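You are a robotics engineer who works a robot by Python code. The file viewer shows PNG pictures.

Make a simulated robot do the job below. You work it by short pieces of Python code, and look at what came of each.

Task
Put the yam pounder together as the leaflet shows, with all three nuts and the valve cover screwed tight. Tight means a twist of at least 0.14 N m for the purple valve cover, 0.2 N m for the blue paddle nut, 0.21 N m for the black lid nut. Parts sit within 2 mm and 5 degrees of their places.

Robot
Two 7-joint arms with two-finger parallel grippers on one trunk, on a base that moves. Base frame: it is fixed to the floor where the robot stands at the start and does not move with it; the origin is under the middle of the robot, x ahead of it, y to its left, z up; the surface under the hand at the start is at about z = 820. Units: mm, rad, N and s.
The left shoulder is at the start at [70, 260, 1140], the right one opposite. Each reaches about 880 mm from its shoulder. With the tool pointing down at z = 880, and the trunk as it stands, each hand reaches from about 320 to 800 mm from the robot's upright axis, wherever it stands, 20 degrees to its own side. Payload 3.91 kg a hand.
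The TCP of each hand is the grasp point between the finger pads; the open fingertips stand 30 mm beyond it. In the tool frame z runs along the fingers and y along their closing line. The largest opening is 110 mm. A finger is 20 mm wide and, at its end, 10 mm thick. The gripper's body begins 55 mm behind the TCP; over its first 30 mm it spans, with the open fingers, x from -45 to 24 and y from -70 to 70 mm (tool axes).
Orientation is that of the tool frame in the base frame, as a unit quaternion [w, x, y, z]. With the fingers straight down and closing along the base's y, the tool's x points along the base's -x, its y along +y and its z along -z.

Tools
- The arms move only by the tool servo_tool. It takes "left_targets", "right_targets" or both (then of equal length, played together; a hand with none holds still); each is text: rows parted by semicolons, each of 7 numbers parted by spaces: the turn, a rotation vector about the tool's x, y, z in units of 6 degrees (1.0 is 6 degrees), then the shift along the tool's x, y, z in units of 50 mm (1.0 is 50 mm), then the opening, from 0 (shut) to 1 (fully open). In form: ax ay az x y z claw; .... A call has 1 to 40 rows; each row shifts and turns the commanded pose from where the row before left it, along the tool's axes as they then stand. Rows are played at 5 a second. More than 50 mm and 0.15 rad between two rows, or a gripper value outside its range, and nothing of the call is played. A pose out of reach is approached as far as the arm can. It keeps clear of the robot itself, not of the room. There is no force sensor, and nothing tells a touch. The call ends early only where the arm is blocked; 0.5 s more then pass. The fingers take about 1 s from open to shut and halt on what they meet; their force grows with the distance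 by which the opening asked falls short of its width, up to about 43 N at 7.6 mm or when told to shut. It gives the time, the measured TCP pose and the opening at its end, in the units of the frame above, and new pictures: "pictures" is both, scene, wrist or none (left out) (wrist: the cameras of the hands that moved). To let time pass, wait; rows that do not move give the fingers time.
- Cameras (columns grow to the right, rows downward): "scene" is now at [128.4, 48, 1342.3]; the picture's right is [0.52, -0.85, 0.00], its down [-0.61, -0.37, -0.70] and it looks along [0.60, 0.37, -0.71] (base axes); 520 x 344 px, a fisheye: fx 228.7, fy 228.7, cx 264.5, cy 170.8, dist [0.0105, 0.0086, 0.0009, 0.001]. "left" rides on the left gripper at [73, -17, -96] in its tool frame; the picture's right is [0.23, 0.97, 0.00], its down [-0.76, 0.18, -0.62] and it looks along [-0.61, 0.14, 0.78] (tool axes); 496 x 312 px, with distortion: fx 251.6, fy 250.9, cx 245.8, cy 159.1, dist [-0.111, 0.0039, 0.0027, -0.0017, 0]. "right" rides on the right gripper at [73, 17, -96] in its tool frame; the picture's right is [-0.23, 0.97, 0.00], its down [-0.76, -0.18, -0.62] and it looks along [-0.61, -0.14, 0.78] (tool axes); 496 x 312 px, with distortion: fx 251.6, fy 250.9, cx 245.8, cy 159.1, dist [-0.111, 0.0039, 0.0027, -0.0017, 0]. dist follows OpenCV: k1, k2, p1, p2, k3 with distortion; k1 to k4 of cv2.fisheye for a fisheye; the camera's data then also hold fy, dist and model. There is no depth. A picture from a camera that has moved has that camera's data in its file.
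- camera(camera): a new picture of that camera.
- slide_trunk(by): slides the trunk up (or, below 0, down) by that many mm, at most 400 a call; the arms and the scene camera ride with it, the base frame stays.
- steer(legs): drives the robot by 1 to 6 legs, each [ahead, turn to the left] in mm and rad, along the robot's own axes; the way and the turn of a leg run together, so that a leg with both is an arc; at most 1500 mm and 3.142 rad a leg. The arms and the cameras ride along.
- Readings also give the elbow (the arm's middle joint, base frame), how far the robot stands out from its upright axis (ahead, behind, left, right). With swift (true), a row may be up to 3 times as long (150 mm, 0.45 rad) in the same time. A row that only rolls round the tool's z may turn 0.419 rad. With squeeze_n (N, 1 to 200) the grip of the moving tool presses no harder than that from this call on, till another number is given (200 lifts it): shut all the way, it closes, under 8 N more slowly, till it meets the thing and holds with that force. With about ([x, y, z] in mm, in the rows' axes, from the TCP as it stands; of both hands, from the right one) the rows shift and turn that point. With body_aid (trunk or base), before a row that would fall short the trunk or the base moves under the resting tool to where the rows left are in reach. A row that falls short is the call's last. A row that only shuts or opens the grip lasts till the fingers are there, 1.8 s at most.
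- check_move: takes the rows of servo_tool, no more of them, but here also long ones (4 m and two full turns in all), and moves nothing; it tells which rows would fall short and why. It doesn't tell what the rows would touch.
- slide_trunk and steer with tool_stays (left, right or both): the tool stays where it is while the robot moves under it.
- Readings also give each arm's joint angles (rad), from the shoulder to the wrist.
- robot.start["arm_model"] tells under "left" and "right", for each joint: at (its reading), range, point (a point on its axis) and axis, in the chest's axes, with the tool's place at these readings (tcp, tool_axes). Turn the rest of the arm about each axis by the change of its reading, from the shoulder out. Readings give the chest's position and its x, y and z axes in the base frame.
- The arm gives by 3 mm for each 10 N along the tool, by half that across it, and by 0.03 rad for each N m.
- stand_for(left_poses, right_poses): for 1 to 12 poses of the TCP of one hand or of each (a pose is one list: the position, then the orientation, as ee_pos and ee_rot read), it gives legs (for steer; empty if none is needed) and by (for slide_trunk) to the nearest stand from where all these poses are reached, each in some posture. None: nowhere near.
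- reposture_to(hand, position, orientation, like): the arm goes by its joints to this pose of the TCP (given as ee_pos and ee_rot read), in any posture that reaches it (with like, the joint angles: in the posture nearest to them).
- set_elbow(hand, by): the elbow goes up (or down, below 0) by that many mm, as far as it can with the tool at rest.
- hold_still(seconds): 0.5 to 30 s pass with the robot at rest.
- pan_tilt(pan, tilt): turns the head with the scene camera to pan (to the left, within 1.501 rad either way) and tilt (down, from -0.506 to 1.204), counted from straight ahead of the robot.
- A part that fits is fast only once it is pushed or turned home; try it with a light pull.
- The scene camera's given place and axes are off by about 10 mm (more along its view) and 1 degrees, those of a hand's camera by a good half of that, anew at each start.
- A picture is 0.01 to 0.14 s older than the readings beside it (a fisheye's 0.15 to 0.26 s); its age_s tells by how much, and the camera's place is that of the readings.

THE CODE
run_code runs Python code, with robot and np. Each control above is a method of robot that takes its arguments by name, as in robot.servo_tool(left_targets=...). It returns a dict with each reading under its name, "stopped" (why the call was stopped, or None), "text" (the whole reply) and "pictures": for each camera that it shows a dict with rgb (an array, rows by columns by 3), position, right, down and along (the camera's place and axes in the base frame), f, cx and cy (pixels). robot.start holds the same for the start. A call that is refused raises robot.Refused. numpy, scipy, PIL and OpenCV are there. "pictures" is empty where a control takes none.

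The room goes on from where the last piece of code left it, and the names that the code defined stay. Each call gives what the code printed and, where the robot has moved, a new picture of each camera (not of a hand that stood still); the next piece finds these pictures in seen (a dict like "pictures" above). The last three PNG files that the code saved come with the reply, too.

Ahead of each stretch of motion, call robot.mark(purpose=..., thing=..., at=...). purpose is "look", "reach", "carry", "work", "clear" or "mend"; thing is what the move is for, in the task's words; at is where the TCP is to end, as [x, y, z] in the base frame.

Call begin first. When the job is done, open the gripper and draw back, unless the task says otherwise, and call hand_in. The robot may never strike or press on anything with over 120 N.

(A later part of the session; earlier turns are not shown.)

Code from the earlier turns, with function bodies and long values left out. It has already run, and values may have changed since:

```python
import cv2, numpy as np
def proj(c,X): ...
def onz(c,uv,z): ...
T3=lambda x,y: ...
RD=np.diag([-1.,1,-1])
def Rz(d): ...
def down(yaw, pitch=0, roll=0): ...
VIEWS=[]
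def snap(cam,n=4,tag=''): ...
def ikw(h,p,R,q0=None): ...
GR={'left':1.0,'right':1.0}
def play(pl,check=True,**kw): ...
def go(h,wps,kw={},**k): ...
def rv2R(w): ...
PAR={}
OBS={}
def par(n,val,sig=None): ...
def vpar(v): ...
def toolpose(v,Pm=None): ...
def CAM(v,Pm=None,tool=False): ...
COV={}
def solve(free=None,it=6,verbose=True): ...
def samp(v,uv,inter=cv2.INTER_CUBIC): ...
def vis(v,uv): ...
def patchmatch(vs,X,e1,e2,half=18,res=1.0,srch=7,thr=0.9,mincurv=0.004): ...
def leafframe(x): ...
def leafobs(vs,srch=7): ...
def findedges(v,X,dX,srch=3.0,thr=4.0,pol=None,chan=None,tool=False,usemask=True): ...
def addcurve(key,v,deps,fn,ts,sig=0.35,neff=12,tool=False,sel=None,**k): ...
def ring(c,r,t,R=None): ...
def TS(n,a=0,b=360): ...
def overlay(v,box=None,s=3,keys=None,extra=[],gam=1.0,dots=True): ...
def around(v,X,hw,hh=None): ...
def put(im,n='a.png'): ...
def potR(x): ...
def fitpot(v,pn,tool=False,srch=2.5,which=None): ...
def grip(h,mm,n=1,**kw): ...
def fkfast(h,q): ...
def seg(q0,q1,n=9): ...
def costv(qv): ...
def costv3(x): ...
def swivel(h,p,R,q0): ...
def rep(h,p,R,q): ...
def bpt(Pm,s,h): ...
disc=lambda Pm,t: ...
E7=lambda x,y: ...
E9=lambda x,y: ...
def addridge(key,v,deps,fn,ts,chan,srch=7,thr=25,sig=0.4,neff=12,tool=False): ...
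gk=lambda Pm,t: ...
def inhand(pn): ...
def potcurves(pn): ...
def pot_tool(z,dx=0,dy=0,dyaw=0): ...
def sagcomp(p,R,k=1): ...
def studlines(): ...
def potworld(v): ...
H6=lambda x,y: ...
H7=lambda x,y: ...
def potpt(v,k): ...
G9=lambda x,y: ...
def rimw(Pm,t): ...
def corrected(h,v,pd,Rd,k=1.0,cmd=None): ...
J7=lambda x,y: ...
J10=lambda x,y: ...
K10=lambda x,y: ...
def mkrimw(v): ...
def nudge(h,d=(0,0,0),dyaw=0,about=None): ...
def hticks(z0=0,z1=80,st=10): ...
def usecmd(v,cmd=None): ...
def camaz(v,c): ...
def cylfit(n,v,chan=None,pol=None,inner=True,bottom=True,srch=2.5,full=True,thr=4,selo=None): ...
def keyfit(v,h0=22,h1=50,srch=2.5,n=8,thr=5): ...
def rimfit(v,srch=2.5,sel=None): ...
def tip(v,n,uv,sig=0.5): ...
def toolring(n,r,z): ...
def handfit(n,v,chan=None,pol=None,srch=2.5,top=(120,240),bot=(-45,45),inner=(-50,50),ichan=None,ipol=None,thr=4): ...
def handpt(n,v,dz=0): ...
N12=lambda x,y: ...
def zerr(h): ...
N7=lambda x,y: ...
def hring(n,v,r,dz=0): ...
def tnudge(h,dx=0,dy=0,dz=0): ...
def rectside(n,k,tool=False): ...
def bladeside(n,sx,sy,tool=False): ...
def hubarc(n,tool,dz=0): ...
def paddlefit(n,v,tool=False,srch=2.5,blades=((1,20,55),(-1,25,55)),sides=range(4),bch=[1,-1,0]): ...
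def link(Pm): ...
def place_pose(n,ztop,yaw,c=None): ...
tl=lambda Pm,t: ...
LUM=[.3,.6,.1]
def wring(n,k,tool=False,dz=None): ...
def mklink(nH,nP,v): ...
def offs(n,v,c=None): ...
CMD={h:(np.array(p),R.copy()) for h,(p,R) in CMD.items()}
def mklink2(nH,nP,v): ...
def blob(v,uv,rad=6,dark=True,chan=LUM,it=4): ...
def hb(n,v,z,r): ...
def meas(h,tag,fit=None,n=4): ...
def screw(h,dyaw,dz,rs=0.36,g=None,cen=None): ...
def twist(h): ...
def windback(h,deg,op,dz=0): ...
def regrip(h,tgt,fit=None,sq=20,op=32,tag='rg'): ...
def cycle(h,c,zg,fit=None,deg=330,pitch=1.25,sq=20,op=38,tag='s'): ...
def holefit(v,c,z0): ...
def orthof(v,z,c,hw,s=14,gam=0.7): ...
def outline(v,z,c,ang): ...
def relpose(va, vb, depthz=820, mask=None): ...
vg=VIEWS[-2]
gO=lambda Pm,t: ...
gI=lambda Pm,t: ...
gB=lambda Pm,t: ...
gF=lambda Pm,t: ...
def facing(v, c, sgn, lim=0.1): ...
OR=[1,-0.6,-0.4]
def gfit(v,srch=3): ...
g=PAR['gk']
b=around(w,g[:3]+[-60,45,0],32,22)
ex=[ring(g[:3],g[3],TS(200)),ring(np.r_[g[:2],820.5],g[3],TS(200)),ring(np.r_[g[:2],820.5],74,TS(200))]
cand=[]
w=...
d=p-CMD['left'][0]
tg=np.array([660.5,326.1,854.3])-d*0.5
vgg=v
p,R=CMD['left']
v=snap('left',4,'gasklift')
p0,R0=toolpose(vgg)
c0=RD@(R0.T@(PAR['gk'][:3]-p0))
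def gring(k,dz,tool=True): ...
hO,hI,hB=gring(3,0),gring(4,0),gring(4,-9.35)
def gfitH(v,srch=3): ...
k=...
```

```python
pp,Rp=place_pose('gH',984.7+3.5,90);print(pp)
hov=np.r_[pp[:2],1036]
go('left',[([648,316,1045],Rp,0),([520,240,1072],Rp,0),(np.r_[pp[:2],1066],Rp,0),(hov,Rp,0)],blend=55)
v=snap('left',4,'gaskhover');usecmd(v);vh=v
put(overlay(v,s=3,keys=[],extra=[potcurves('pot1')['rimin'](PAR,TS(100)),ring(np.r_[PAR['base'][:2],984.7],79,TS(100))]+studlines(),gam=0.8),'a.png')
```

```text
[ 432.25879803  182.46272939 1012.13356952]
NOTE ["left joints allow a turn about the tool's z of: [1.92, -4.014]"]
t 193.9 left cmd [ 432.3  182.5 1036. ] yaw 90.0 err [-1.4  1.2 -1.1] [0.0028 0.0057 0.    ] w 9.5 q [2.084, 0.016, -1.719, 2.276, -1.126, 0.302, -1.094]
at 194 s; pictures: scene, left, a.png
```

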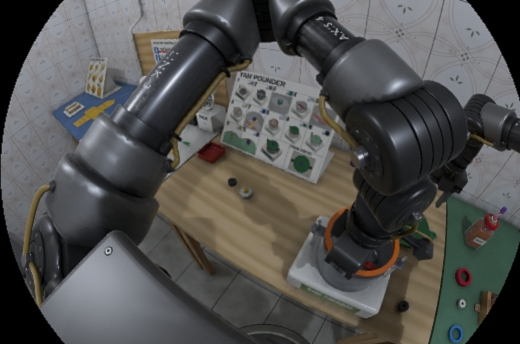

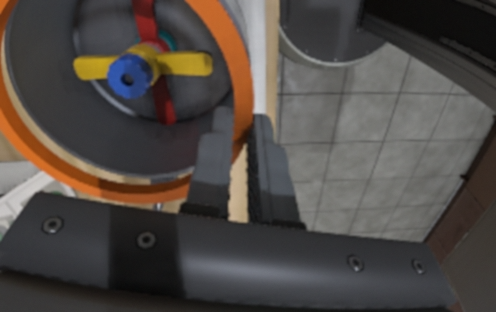

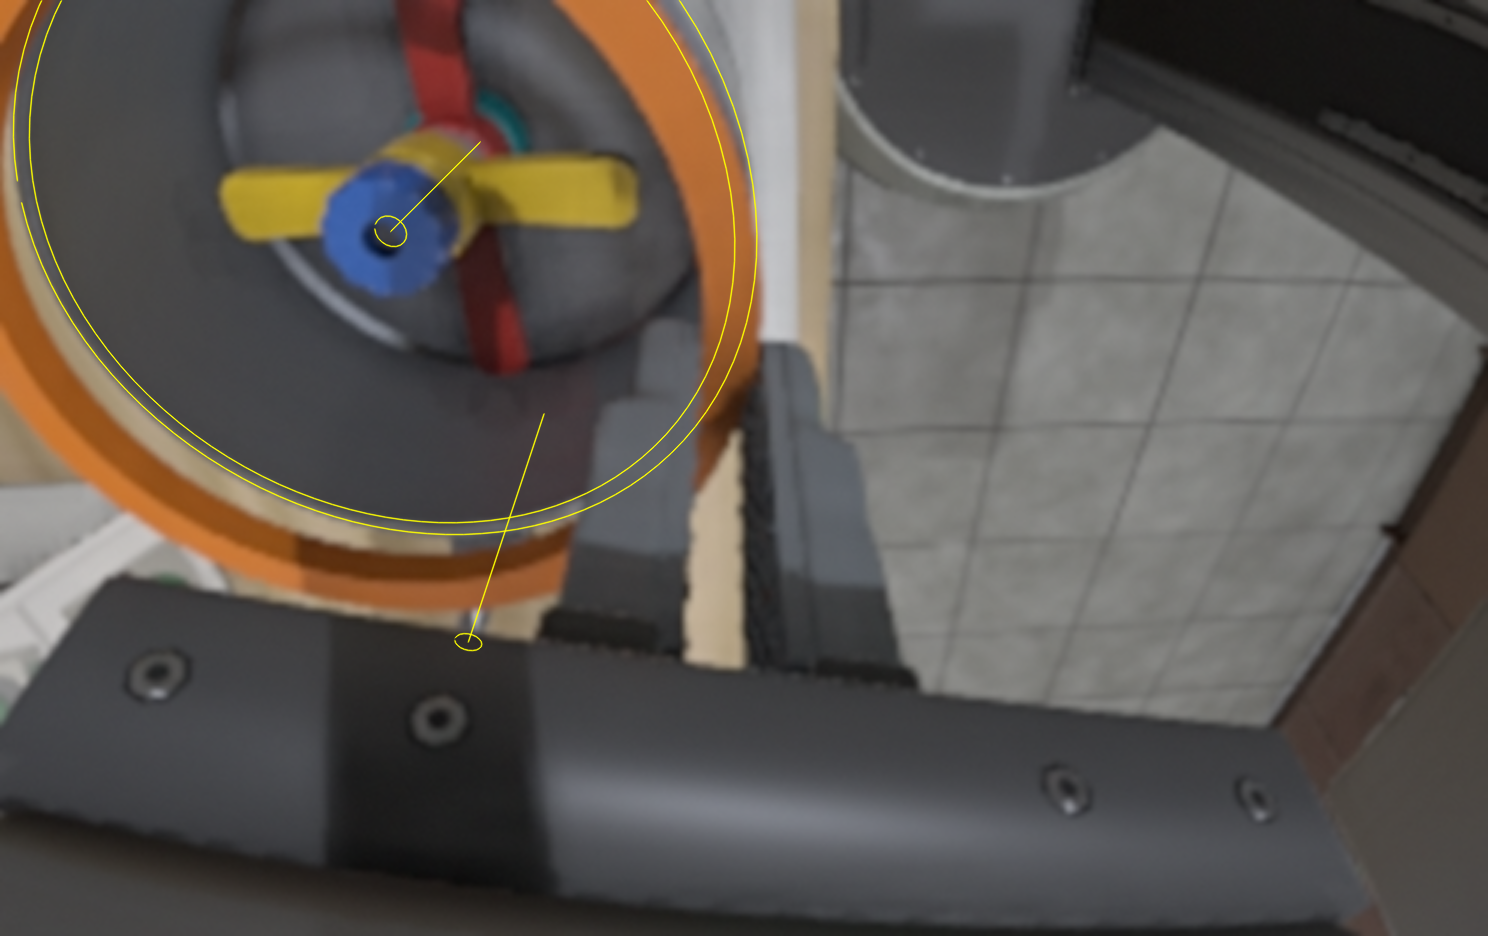

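```python
par('nutT',[505.33,181.2,977.2,4.05],[0.15,0.15,0.3,0.1])
def notg(v):
    def f(X,uv):
        c=samp(v,uv[:,None,:]+np.array([[0,0],[3,0],[-3,0],[0,3],[0,-3]])[None]);return ((c[...,0]-c[...,2])<70).all(1)
    return f
def potfit(v):
    k=rimfit(v,sel=notg(v))
    k2=addcurve('nutT',v,['nutT'],wring('nutT',3),TS(24),srch=2,thr=3,usemask=False,neff=8)
    return k,k2
for it in range(3): k=potfit(vh);solve(free=[vpar(vh)],verbose=False)
print(k,toolpose(vh)[0]-CMD['left'][0],np.round(PAR[vpar(vh)],4),np.round(COV[vpar(vh)],4))
for it in range(2): k=gfitH(vh,2);solve(free=['gH'],verbose=False)
print(k,np.round(PAR['gH'],4))
offs('gH',vh)
p,R=toolpose(vh);print('tilt world',(R@RD@rv2R(np.r_[PAR['gH'][3:5],0]))[:,2])
put(overlay(vh,(0,0,280,220),5,keys=['pot1','nutT','hO','hI','hB'],gam=0.8),'a.png')
```

```text
(23, 24) [-0.98624349  0.45581699 -1.22175323] [-2.833e-01 -2.364e-01 -4.674e-01 -4.000e-04 -1.000e-04 -1.000e-04] [0.1662 0.1919 0.2436 0.0012 0.0012 0.0013]
(17, 26, 11, 27) [-9.70200e-01 -7.33185e+01 -2.42715e+01 -4.10000e-03 -5.90000e-03]
offset world [ -0.85   0.57 110.61] tool [-0.57  0.85  0.  ] yaw 89.96 hand-cmd [-0.99  0.46 -1.22] tilt [-0.0028  0.0006]
tilt world [-0.00123294 -0.00652474  0.99997795]
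at 194 s; pictures: a.png
```

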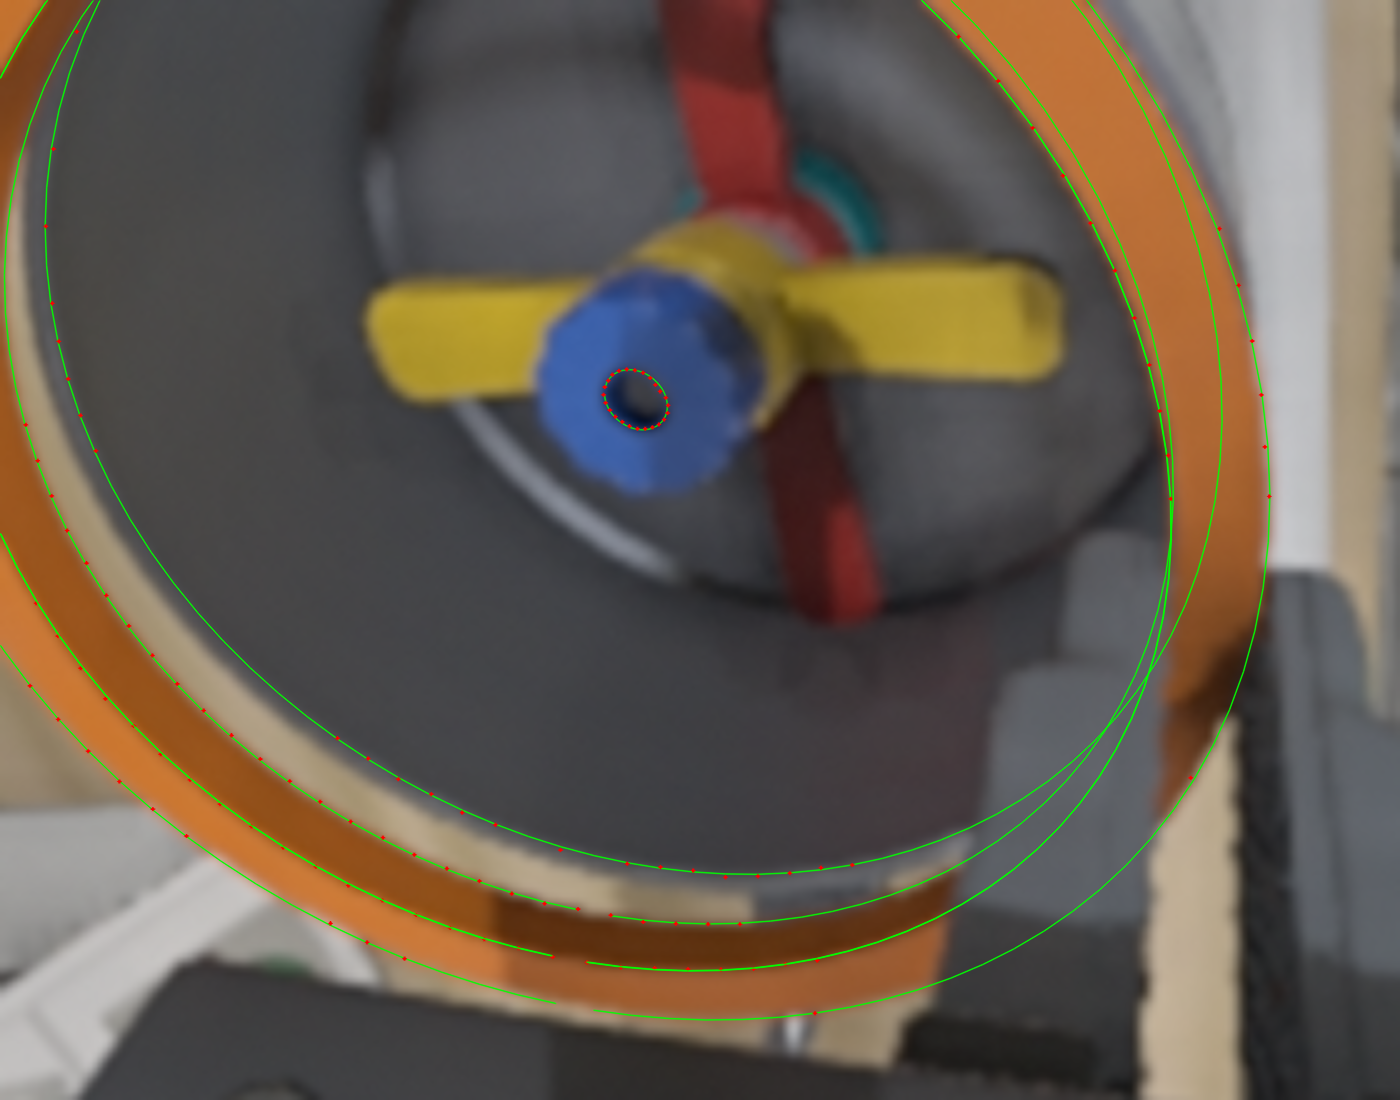

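```python
p,R=CMD['left']
p1=p+[0.7,-0.55,0]
play({'left':[(np.r_[p1[:2],z],R,0) for z in (1030,1024,1020,1017.5,1016.2)]},check=False)
v=snap('left',4,'gask2');usecmd(v)
def nutfit(v): return addcurve('nutT',v,['nutT'],wring('nutT',3),TS(24),srch=2.5,thr=3,usemask=False,neff=8)
for it in range(3): k=nutfit(v);solve(free=[vpar(v)],verbose=False)
for it in range(2): k=gfitH(v,2.5);solve(free=['gH'],verbose=False)
print(k,np.round(PAR['gH'],4));offs('gH',v)
put(overlay(v,s=3,keys=['nutT','hO','hI','hB'],gam=0.8,dots=False),'a.png')
```

```text
NOTE ["left joints allow a turn about the tool's z of: [1.92, -4.014]"]
t 195.1 left cmd [ 433.   181.9 1016.2] yaw 90.0 err [-2.4  0.6 -0.9] [0.0028 0.0057 0.    ] w 9.5 q [2.042, -0.003, -1.749, 2.276, -1.127, 0.246, -1.091]
(16, 26, 11, 21) [-7.89400e-01 -7.32539e+01 -2.45021e+01 -4.00000e-03 -5.20000e-03]
offset world [-0.7  -0.31 90.83] tool [0.31 0.7  0.  ] yaw 90.0 hand-cmd [-1.46 -0.11 -0.93] tilt [-0.0033  0.0009]
at 195 s; pictures: scene, left, a.png
```

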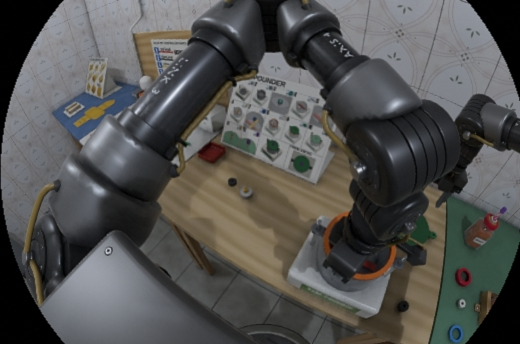

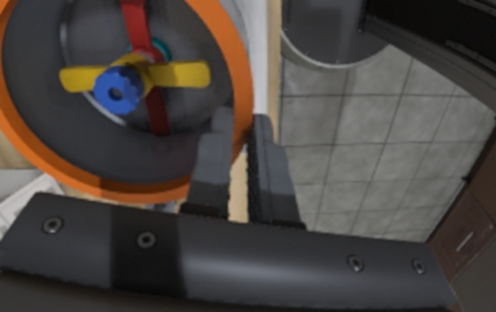

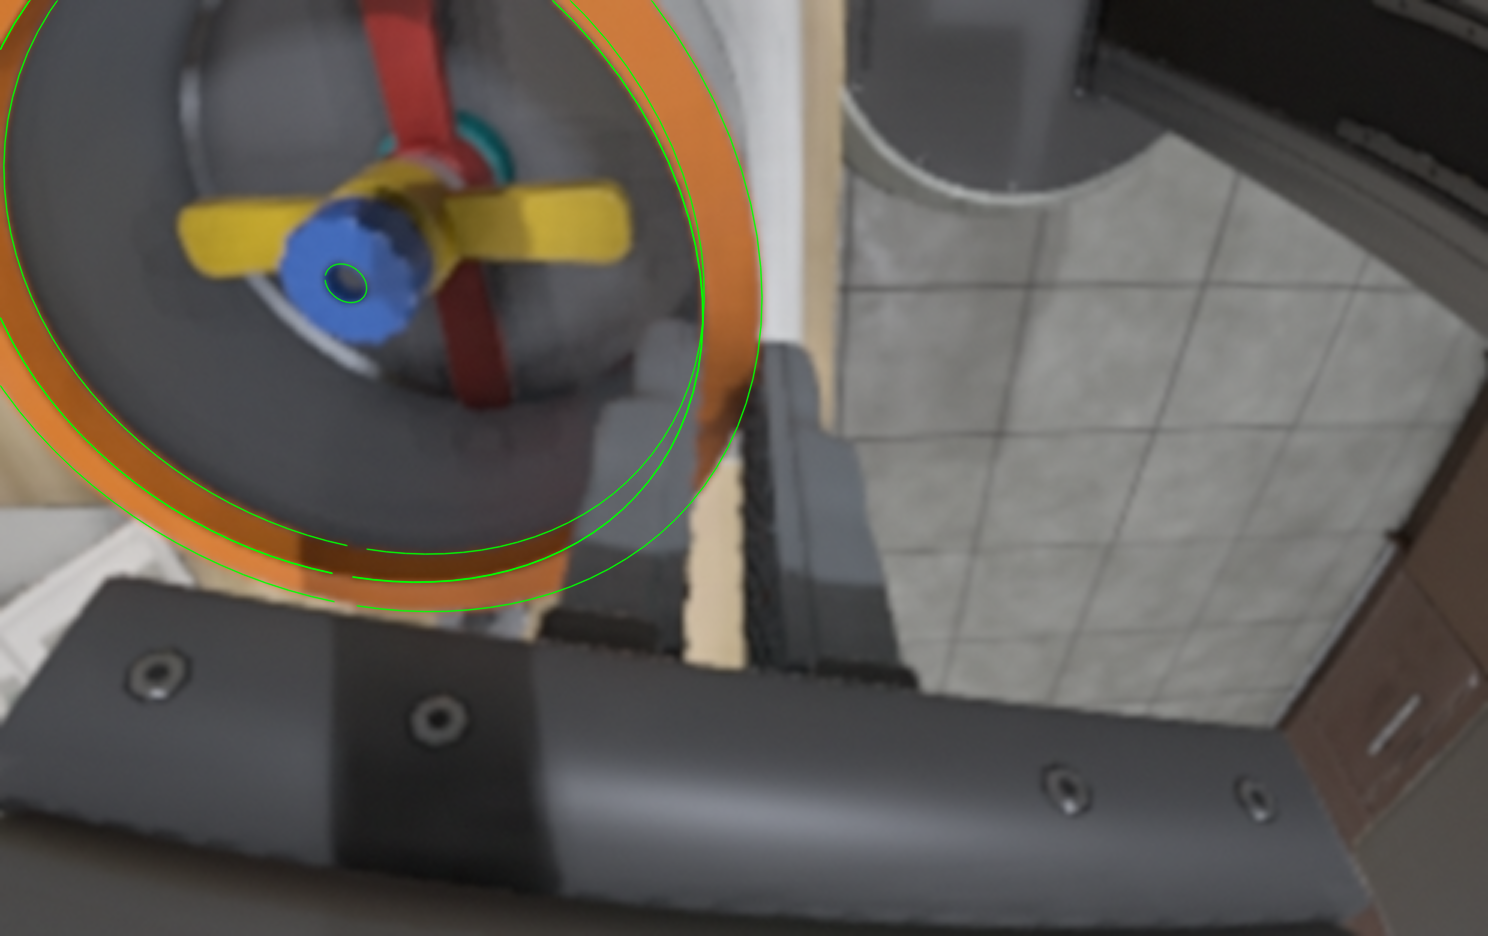

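```python
p,R=CMD['left']
play({'left':[(p+[0.1,0.1,-1.8],R,0),(p+[0.1,0.1,-3.4],R,0)]},check=False)
v=snap('left',4,'gask3');usecmd(v)
for it in range(3): k=nutfit(v);solve(free=[vpar(v)],verbose=False)
for it in range(2): k=gfitH(v,2.5);solve(free=['gH'],verbose=False)
print(k,np.round(PAR['gH'],4));offs('gH',v)
put(overlay(v,s=3,keys=['nutT','hO','hI','hB'],gam=0.8,dots=False),'a.png')
```

```text
NOTE ["left joints allow a turn about the tool's z of: [1.92, -4.014]"]
t 195.6 left cmd [ 433.1  182.  1012.8] yaw 90.0 err [-2.4  0.5  2. ] [ 0.      0.     -0.0014] w 9.5 q [2.04, -0.003, -1.751, 2.276, -1.127, 0.244, -1.093]
(15, 26, 11, 21) [-8.30200e-01 -7.32144e+01 -2.43745e+01 -2.50000e-03 -4.40000e-03]
offset world [-0.32  0.11 89.73] tool [-0.11  0.32  0.  ] yaw 89.99 hand-cmd [-1.21  0.28  1.06] tilt [-0.0009  0.    ]
at 196 s; pictures: scene, a.png
```

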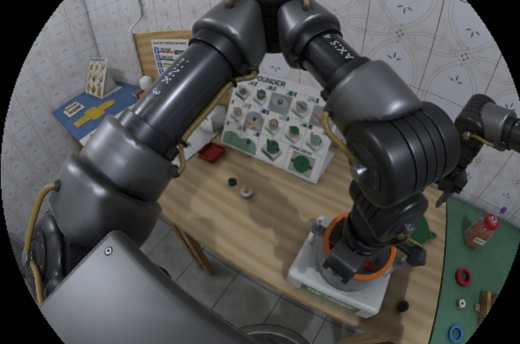

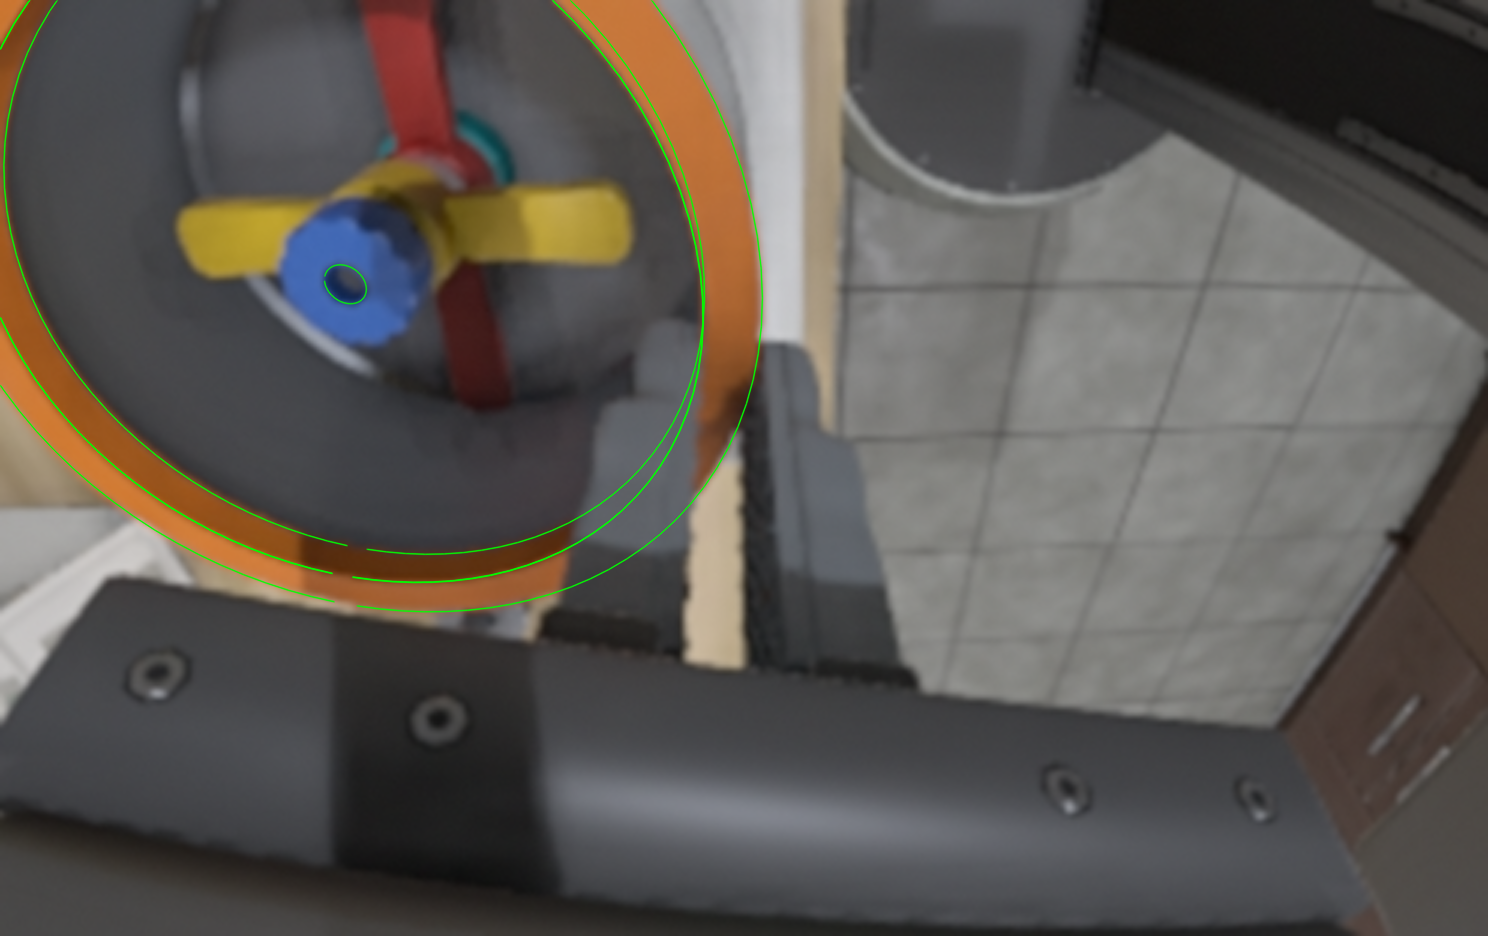

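```python
robot.mark(purpose='clear',thing='orange gasket',at=[433,182,1060])
p,R=CMD['left']
play({'left':[(p+[0,0,2.4],R,0),(p+[0,0,2.4],R,26/110)]},check=False)
v=snap('left',4,'gask4');usecmd(v)
for it in range(3): k=nutfit(v);solve(free=[vpar(v)],verbose=False)
for it in range(4): k=gfitH(v,4 if it<2 else 2);solve(free=['gH'],verbose=False)
print(k,np.round(PAR['gH'],4));offs('gH',v)
p,R=toolpose(v);print('tilt world',(R@RD@rv2R(np.r_[PAR['gH'][3:5],0]))[:,2])
put(overlay(v,s=3,keys=['nutT','hO','hI','hB'],gam=0.8,dots=False),'a.png')
```

```text
NOTE ["left joints allow a turn about the tool's z of: [1.92, -4.014]"]
t 196.3 left cmd [ 433.1  182.  1015.2] yaw 90.0 err [-0.8 -0.4 -0.3] [ 0.0028  0.0028 -0.0014] w 25.7 q [2.04, -0.005, -1.751, 2.271, -1.129, 0.246, -1.096]
(29, 24, 12, 25) [-4.63400e-01 -7.29382e+01 -2.68914e+01 -5.00000e-03 -5.60000e-03]
offset world [ 0.19 -0.75 87.67] tool [ 0.75 -0.19 -0.  ] yaw 89.92 hand-cmd [-0.39 -0.86 -0.79] tilt [-0.0021  0.0005]
tilt world [-0.00284586 -0.00610384  0.99997732]
at 196 s; pictures: scene, left, a.png
```

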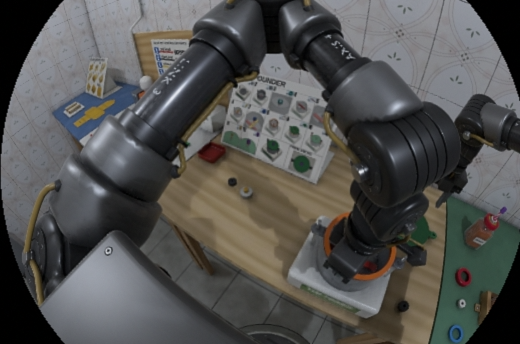

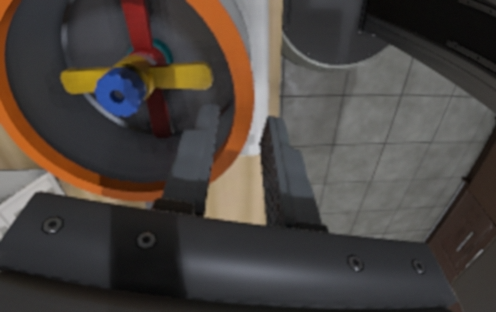

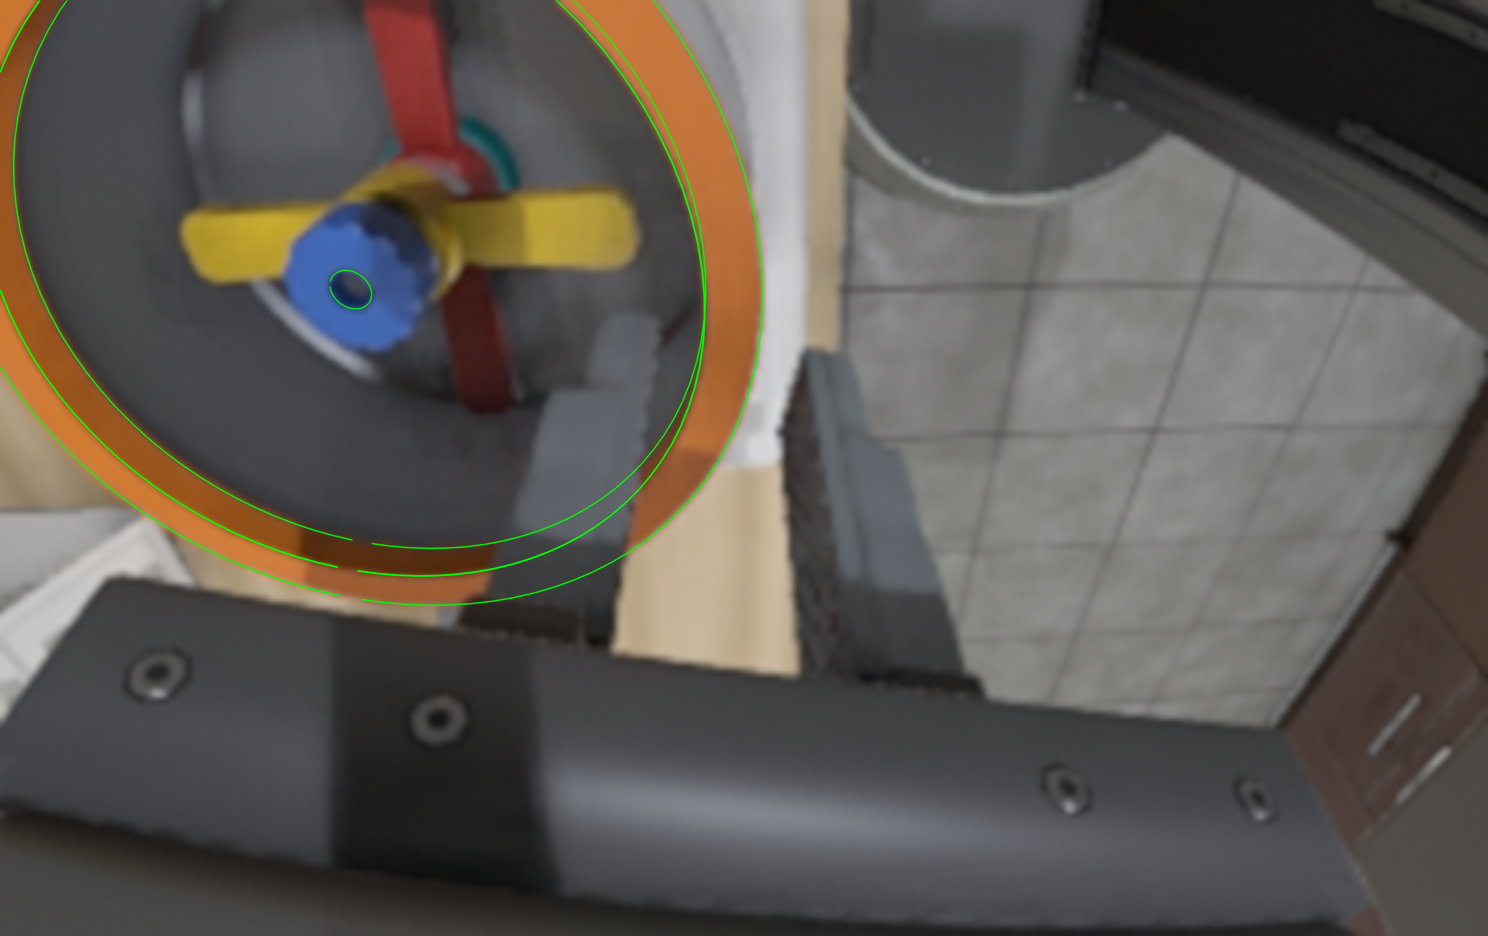

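```python
stL=bpt(PAR,1,0);stR=bpt(PAR,-1,0);print(stL,stR)
for y in (-30,-20,-10,0): print('L stud',y,ikw('left',[stL[0],stL[1],1030],down(y)))
for y in (180,200,240,270): print('L nut',y,ikw('left',[499.7,617.5,853],down(y)))
for y in (-30,-15,0,15,30): print('R stud',y,ikw('right',[stR[0],stR[1],1030],down(y)))
for y in (15,60,105,195,240,285): print('R nut',y,ikw('right',[533.7,-17.2,853],down(y)))
put(overlay(VIEWS[66],s=3,keys=[],gam=0.7),'a.png')
```

```text
[479.22041884 275.64199263 899.69328784] [531.51247013  87.05040742 899.69328784]
L stud -30 (array([ 2.17,  0.23, -2.  ,  2.23, -1.  ,  0.3 ,  2.77]), np.float64(0.0), np.float64(0.28))
L stud -20 (array([ 2.17,  0.23, -2.  ,  2.23, -1.  ,  0.3 ,  2.94]), np.float64(0.0), np.float64(0.28))
L stud -10 (array([ 2.17,  0.23, -2.  ,  2.23, -1.  ,  0.3 ,  3.12]), np.float64(0.0), np.float64(0.28))
L stud 0 (array([ 2.17,  0.23, -2.  ,  2.23, -1.  ,  0.3 , -2.99]), np.float64(0.0), np.float64(0.28))
L nut 180 (array([ 1.7 ,  0.93, -2.11,  1.69, -1.13,  0.03, -1.06]), np.float64(0.0), np.float64(0.34))
L nut 200 (array([ 1.7 ,  0.93, -2.11,  1.69, -1.13,  0.03, -0.71]), np.float64(0.0), np.float64(0.34))
L nut 240 (array([ 1.7 ,  0.93, -2.11,  1.69, -1.13,  0.03, -0.02]), np.float64(0.0), np.float64(0.34))
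L nut 270 (array([ 1.7 ,  0.93, -2.11,  1.69, -1.13,  0.03,  0.51]), np.float64(0.0), np.float64(0.34))
R stud -30 (array([ 2.17,  0.2 , -2.  ,  2.19, -1.  ,  0.31, -1.99]), np.float64(0.0), np.float64(0.32))
R stud -15 (array([ 2.17,  0.2 , -2.  ,  2.19, -1.  ,  0.31, -2.25]), np.float64(0.0), np.float64(0.32))
R stud 0 (array([ 2.17,  0.2 , -2.  ,  2.19, -1.  ,  0.31, -2.52]), np.float64(0.0), np.float64(0.32))
R stud 15 (array([ 2.17,  0.2 , -2.  ,  2.19, -1.  ,  0.31, -2.78]), np.float64(0.0), np.float64(0.32))
R stud 30 (array([ 2.17,  0.2 , -2.  ,  2.19, -1.  ,  0.31, -3.04]), np.float64(0.0), np.float64(0.32))
R nut 15 (array([ 1.7 ,  0.43, -2.15,  2.26, -1.08, -0.23, -2.99]), np.float64(0.0), np.float64(0.25))
R nut 60 (array([ 1.7 ,  0.43, -2.15,  2.26, -1.08, -0.23,  2.5 ]), np.float64(0.0), np.float64(0.25))
R nut 105 (array([ 1.7 ,  0.43, -2.15,  2.26, -1.08, -0.23,  1.72]), np.float64(0.0), np.float64(0.25))
R nut 195 (array([ 1.7 ,  0.43, -2.15,  2.26, -1.08, -0.23,  0.15]), np.float64(0.0), np.float64(0.25))
R nut 240 (array([ 1.7 ,  0.43, -2.15,  2.26, -1.08, -0.23, -0.64]), np.float64(0.0), np.float64(0.25))
R nut 285 (array([ 1.7 ,  0.43, -2.15,  2.26, -1.08, -0.23, -1.42]), np.float64(0.0), np.float64(0.25))
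at 196 s; pictures: a.png
```

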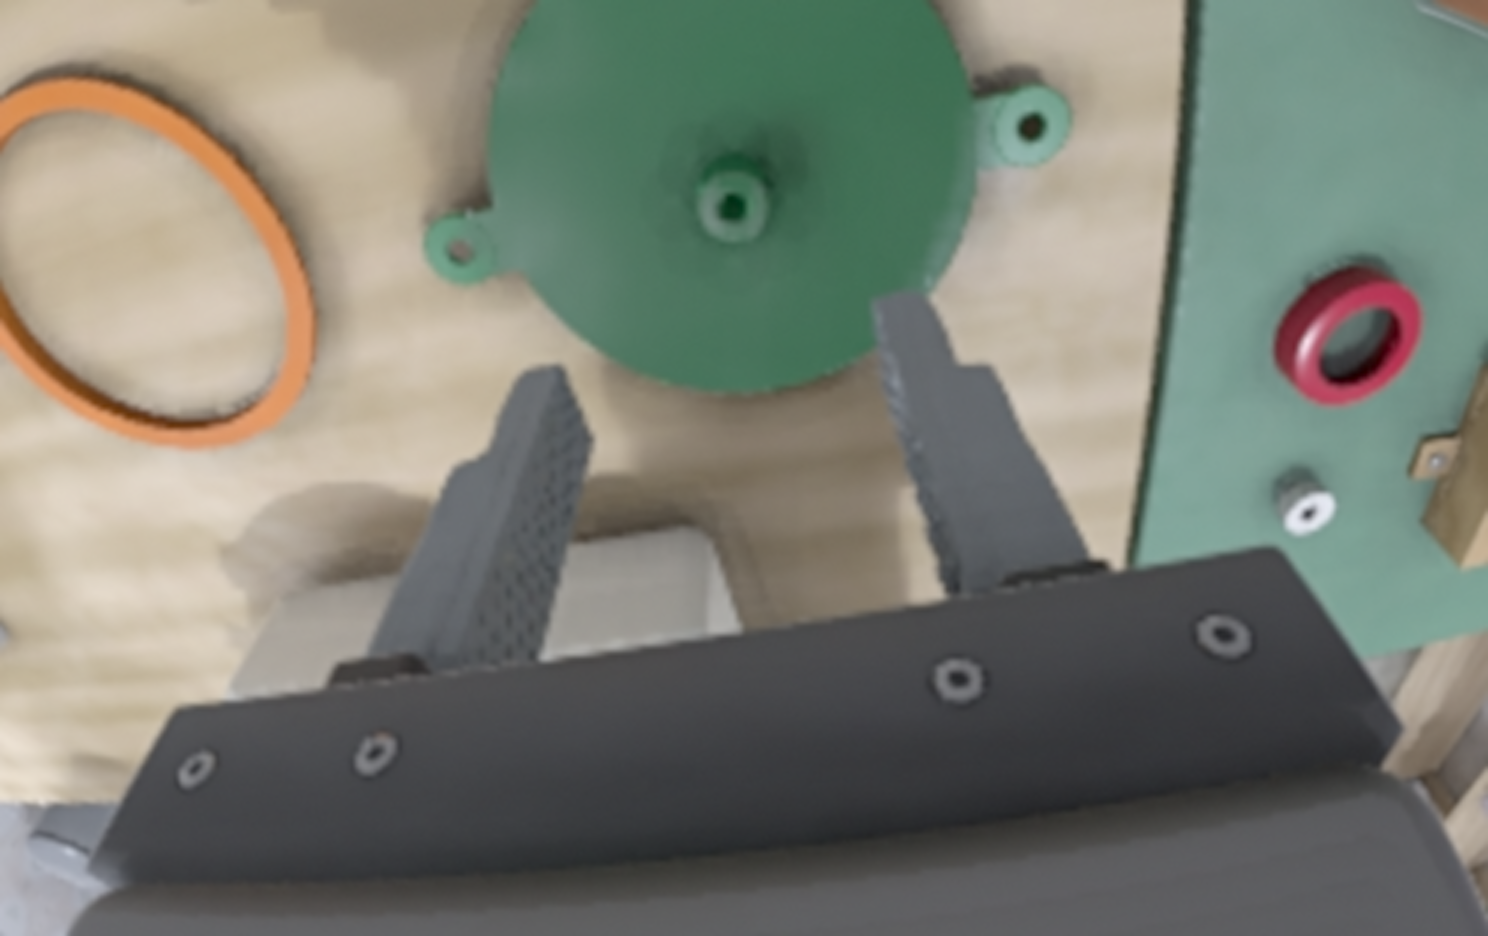

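```python
p,R=CMD['left']
robot.mark(purpose='reach',thing='black lid nut',at=[499.7,617.5,895])
go('left',[(p+[0,0,48],R,30),([462,360,1062],down(150),40),([497,600,985],down(230),44),([499.7,617.5,897],down(240),44)],blend=50,rstep=0.16)
vL=snap('left',4,'blkLpre');usecmd(vL);put(overlay(vL,s=3,keys=[],gam=0.8),'a.png')
s_=snap('scene',6,'gaskdone');put(overlay(s_,(280,170,440,320),7,gam=0.8),'b.png')
# lid: first fit from the view I have
v=VIEWS[66];c=CAM(v)
for n,uv,z in (('top',T3(733,207),855),('earL',T3(459,251),833),('earR',T3(1032,127),833)): print(n,onz(c,np.array([uv]),z))
```

```text
NOTE ["left joints allow a turn about the tool's z of: [2.967, -2.967]"]
t 201.7 left cmd [499.7 617.5 897. ] yaw -120.0 err [0.9 1.1 0.1] [ 0.0065 -0.0032  0.0018] w 48.4 q [1.861, 0.923, -2.201, 1.752, -1.154, 0.094, 0.031]
top [775.2047659   90.88640592 855.        ]
earL [748.83158597 185.43599169 833.        ]
earR [801.09232122  -3.70467851 833.        ]
at 202 s; pictures: scene, left, a.png, b.png
```

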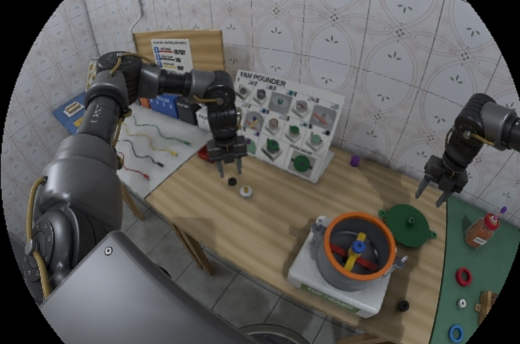

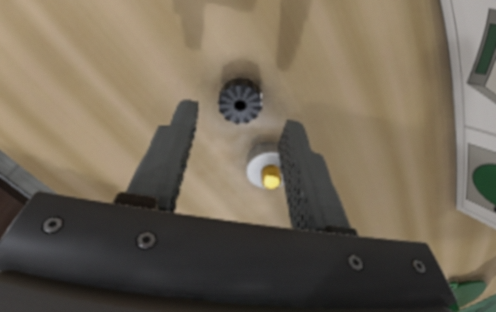

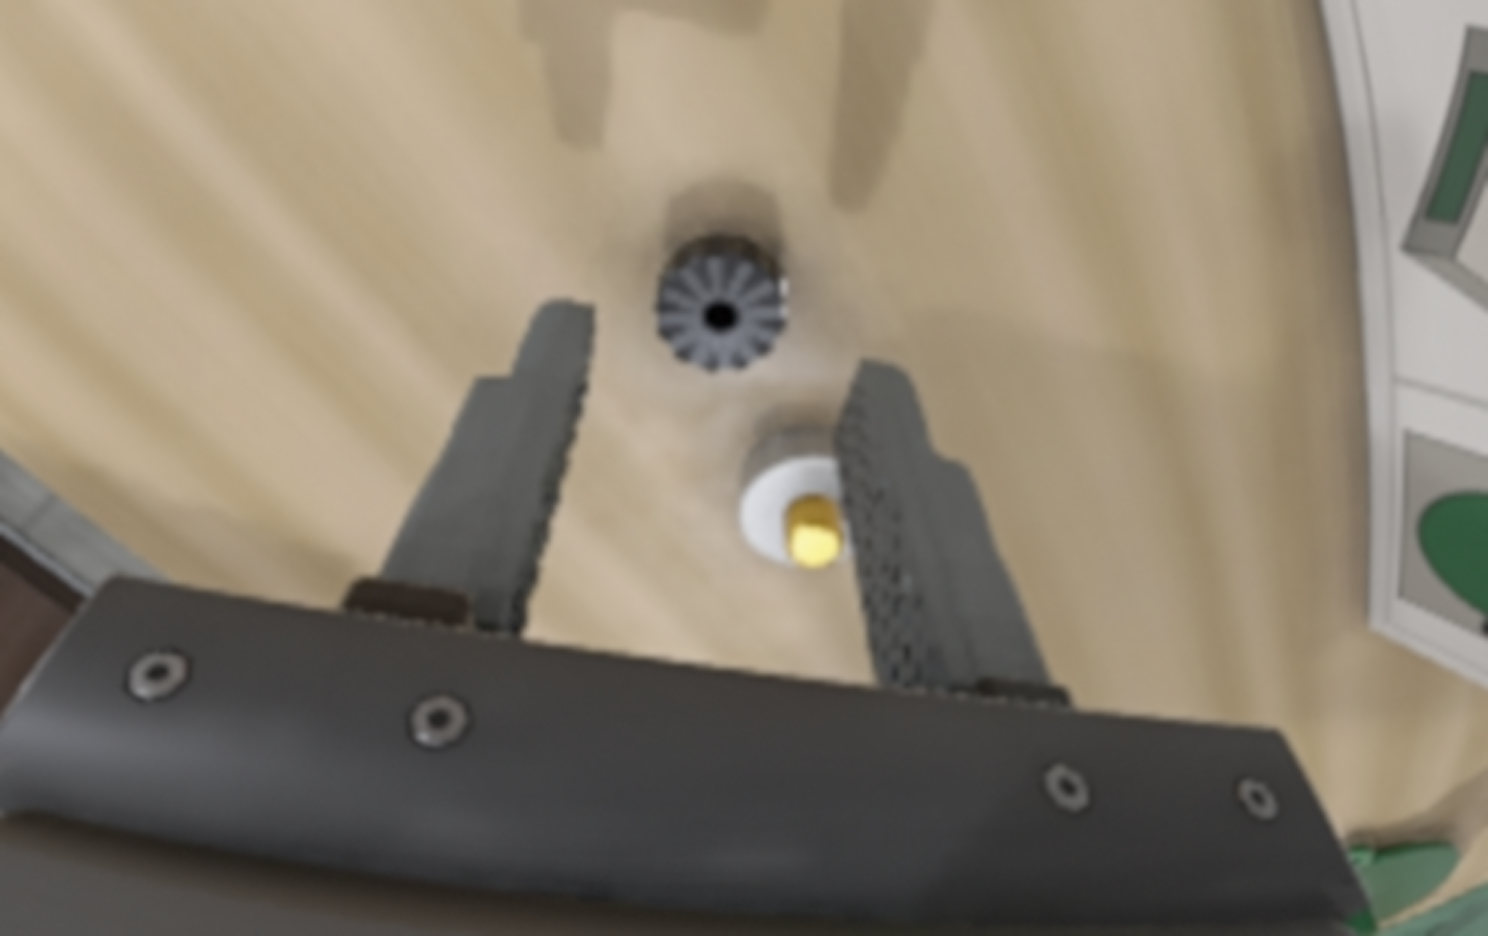

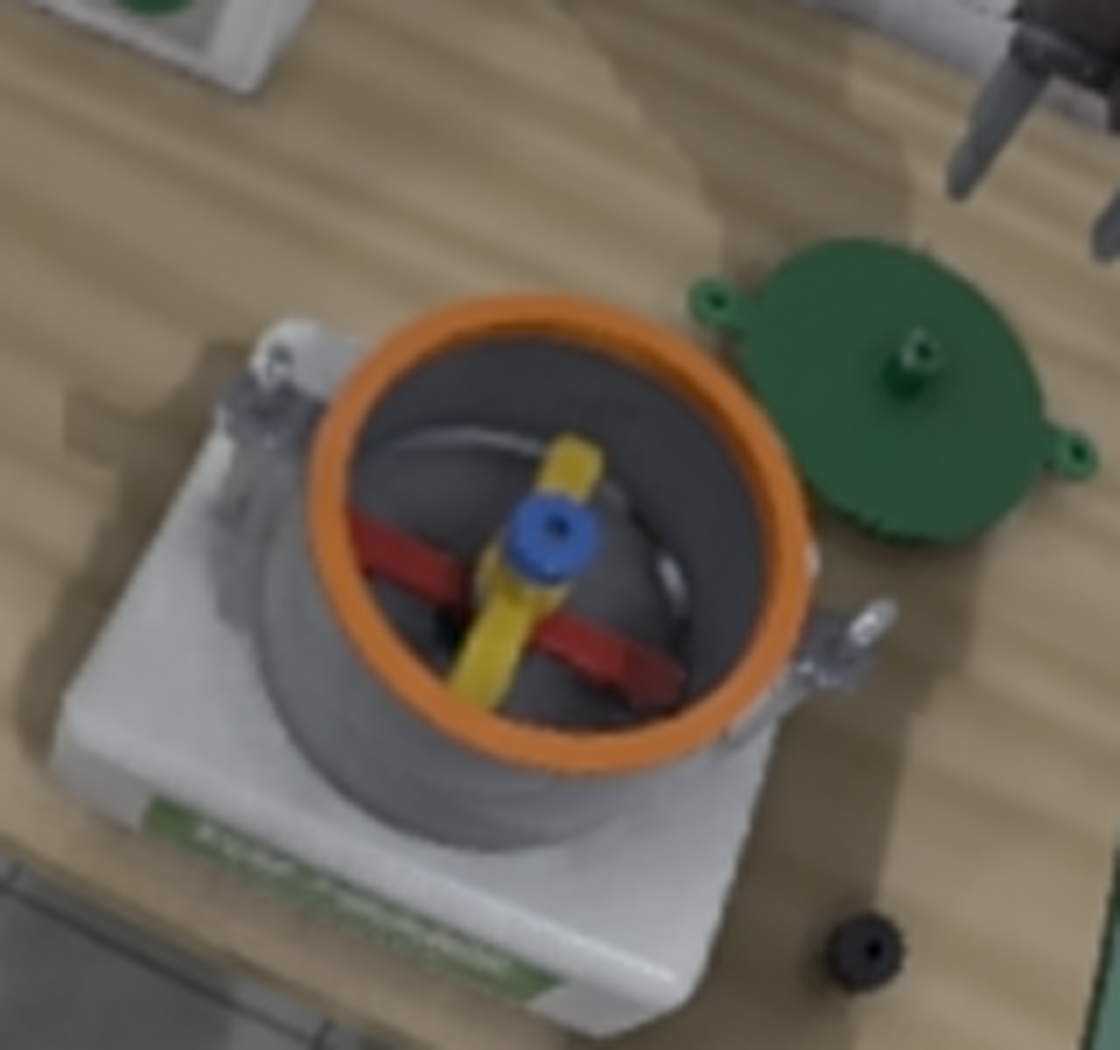

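```python
robot.mark(purpose='reach',thing='green lid',at=[775,91,866])
GR['right']=44/110
go('right',[([775,91,903],down(195.5),44)],step=30)
v=snap('right',4,'lidpre2');usecmd(v);vl=v
# lid model: centre, z of stub top, yaw of the ear line ; sizes
par('lid',[775,91,855,105.5],[3,3,3,3])
par('lidd',[97.85,-22,4.6,13.3,80,10,4,-22],[0.1,3,1,2,3,2,1,3])  # ear dist, ear top dz, ear hole r, ear r, disc r, stub r, bore r, disc top dz
def lidcurves(n,tool=False):
    def W(Pm,X):
        l=Pm[n];Q=Rz(l[3])
        if len(l)>4: Q=rv2R(np.r_[l[4:6],0])@Q
        X=X@Q.T+l[:3];return X@RD.T if tool else X
    D=lambda Pm:Pm['lidd']
    return dict(bore=lambda Pm,t:W(Pm,ring(np.zeros(3),D(Pm)[6],t)),stub=lambda Pm,t:W(Pm,ring(np.zeros(3),D(Pm)[5],t)),
      disc=lambda Pm,t:W(Pm,ring(np.array([0,0,D(Pm)[7]]),D(Pm)[4],t)),
      hL=lambda Pm,t:W(Pm,ring(np.array([D(Pm)[0],0,D(Pm)[1]]),D(Pm)[2],t)),hR=lambda Pm,t:W(Pm,ring(np.array([-D(Pm)[0],0,D(Pm)[1]]),D(Pm)[2],t)),
      eL=lambda Pm,t:W(Pm,ring(np.array([D(Pm)[0],0,D(Pm)[1]]),D(Pm)[3],t)),eR=lambda Pm,t:W(Pm,ring(np.array([-D(Pm)[0],0,D(Pm)[1]]),D(Pm)[3],t)))
LC=lidcurves('lid')
put(overlay(v,s=3,keys=[],gam=0.7,extra=[f(PAR,TS(60)) for f in LC.values()]),'a.png')
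```

```text
NOTE ["right joints allow a turn about the tool's z of: [3.84, -2.618]"]
t 203.4 right cmd [775.  91. 903.] yaw -164.5 err [ 1.1  0.3 -1. ] [-0.0003  0.002   0.0042] w 43.7 q [1.752, 0.096, -2.229, 1.108, -1.058, 0.44, -0.538]
at 203 s; pictures: scene, right, left, a.png
```

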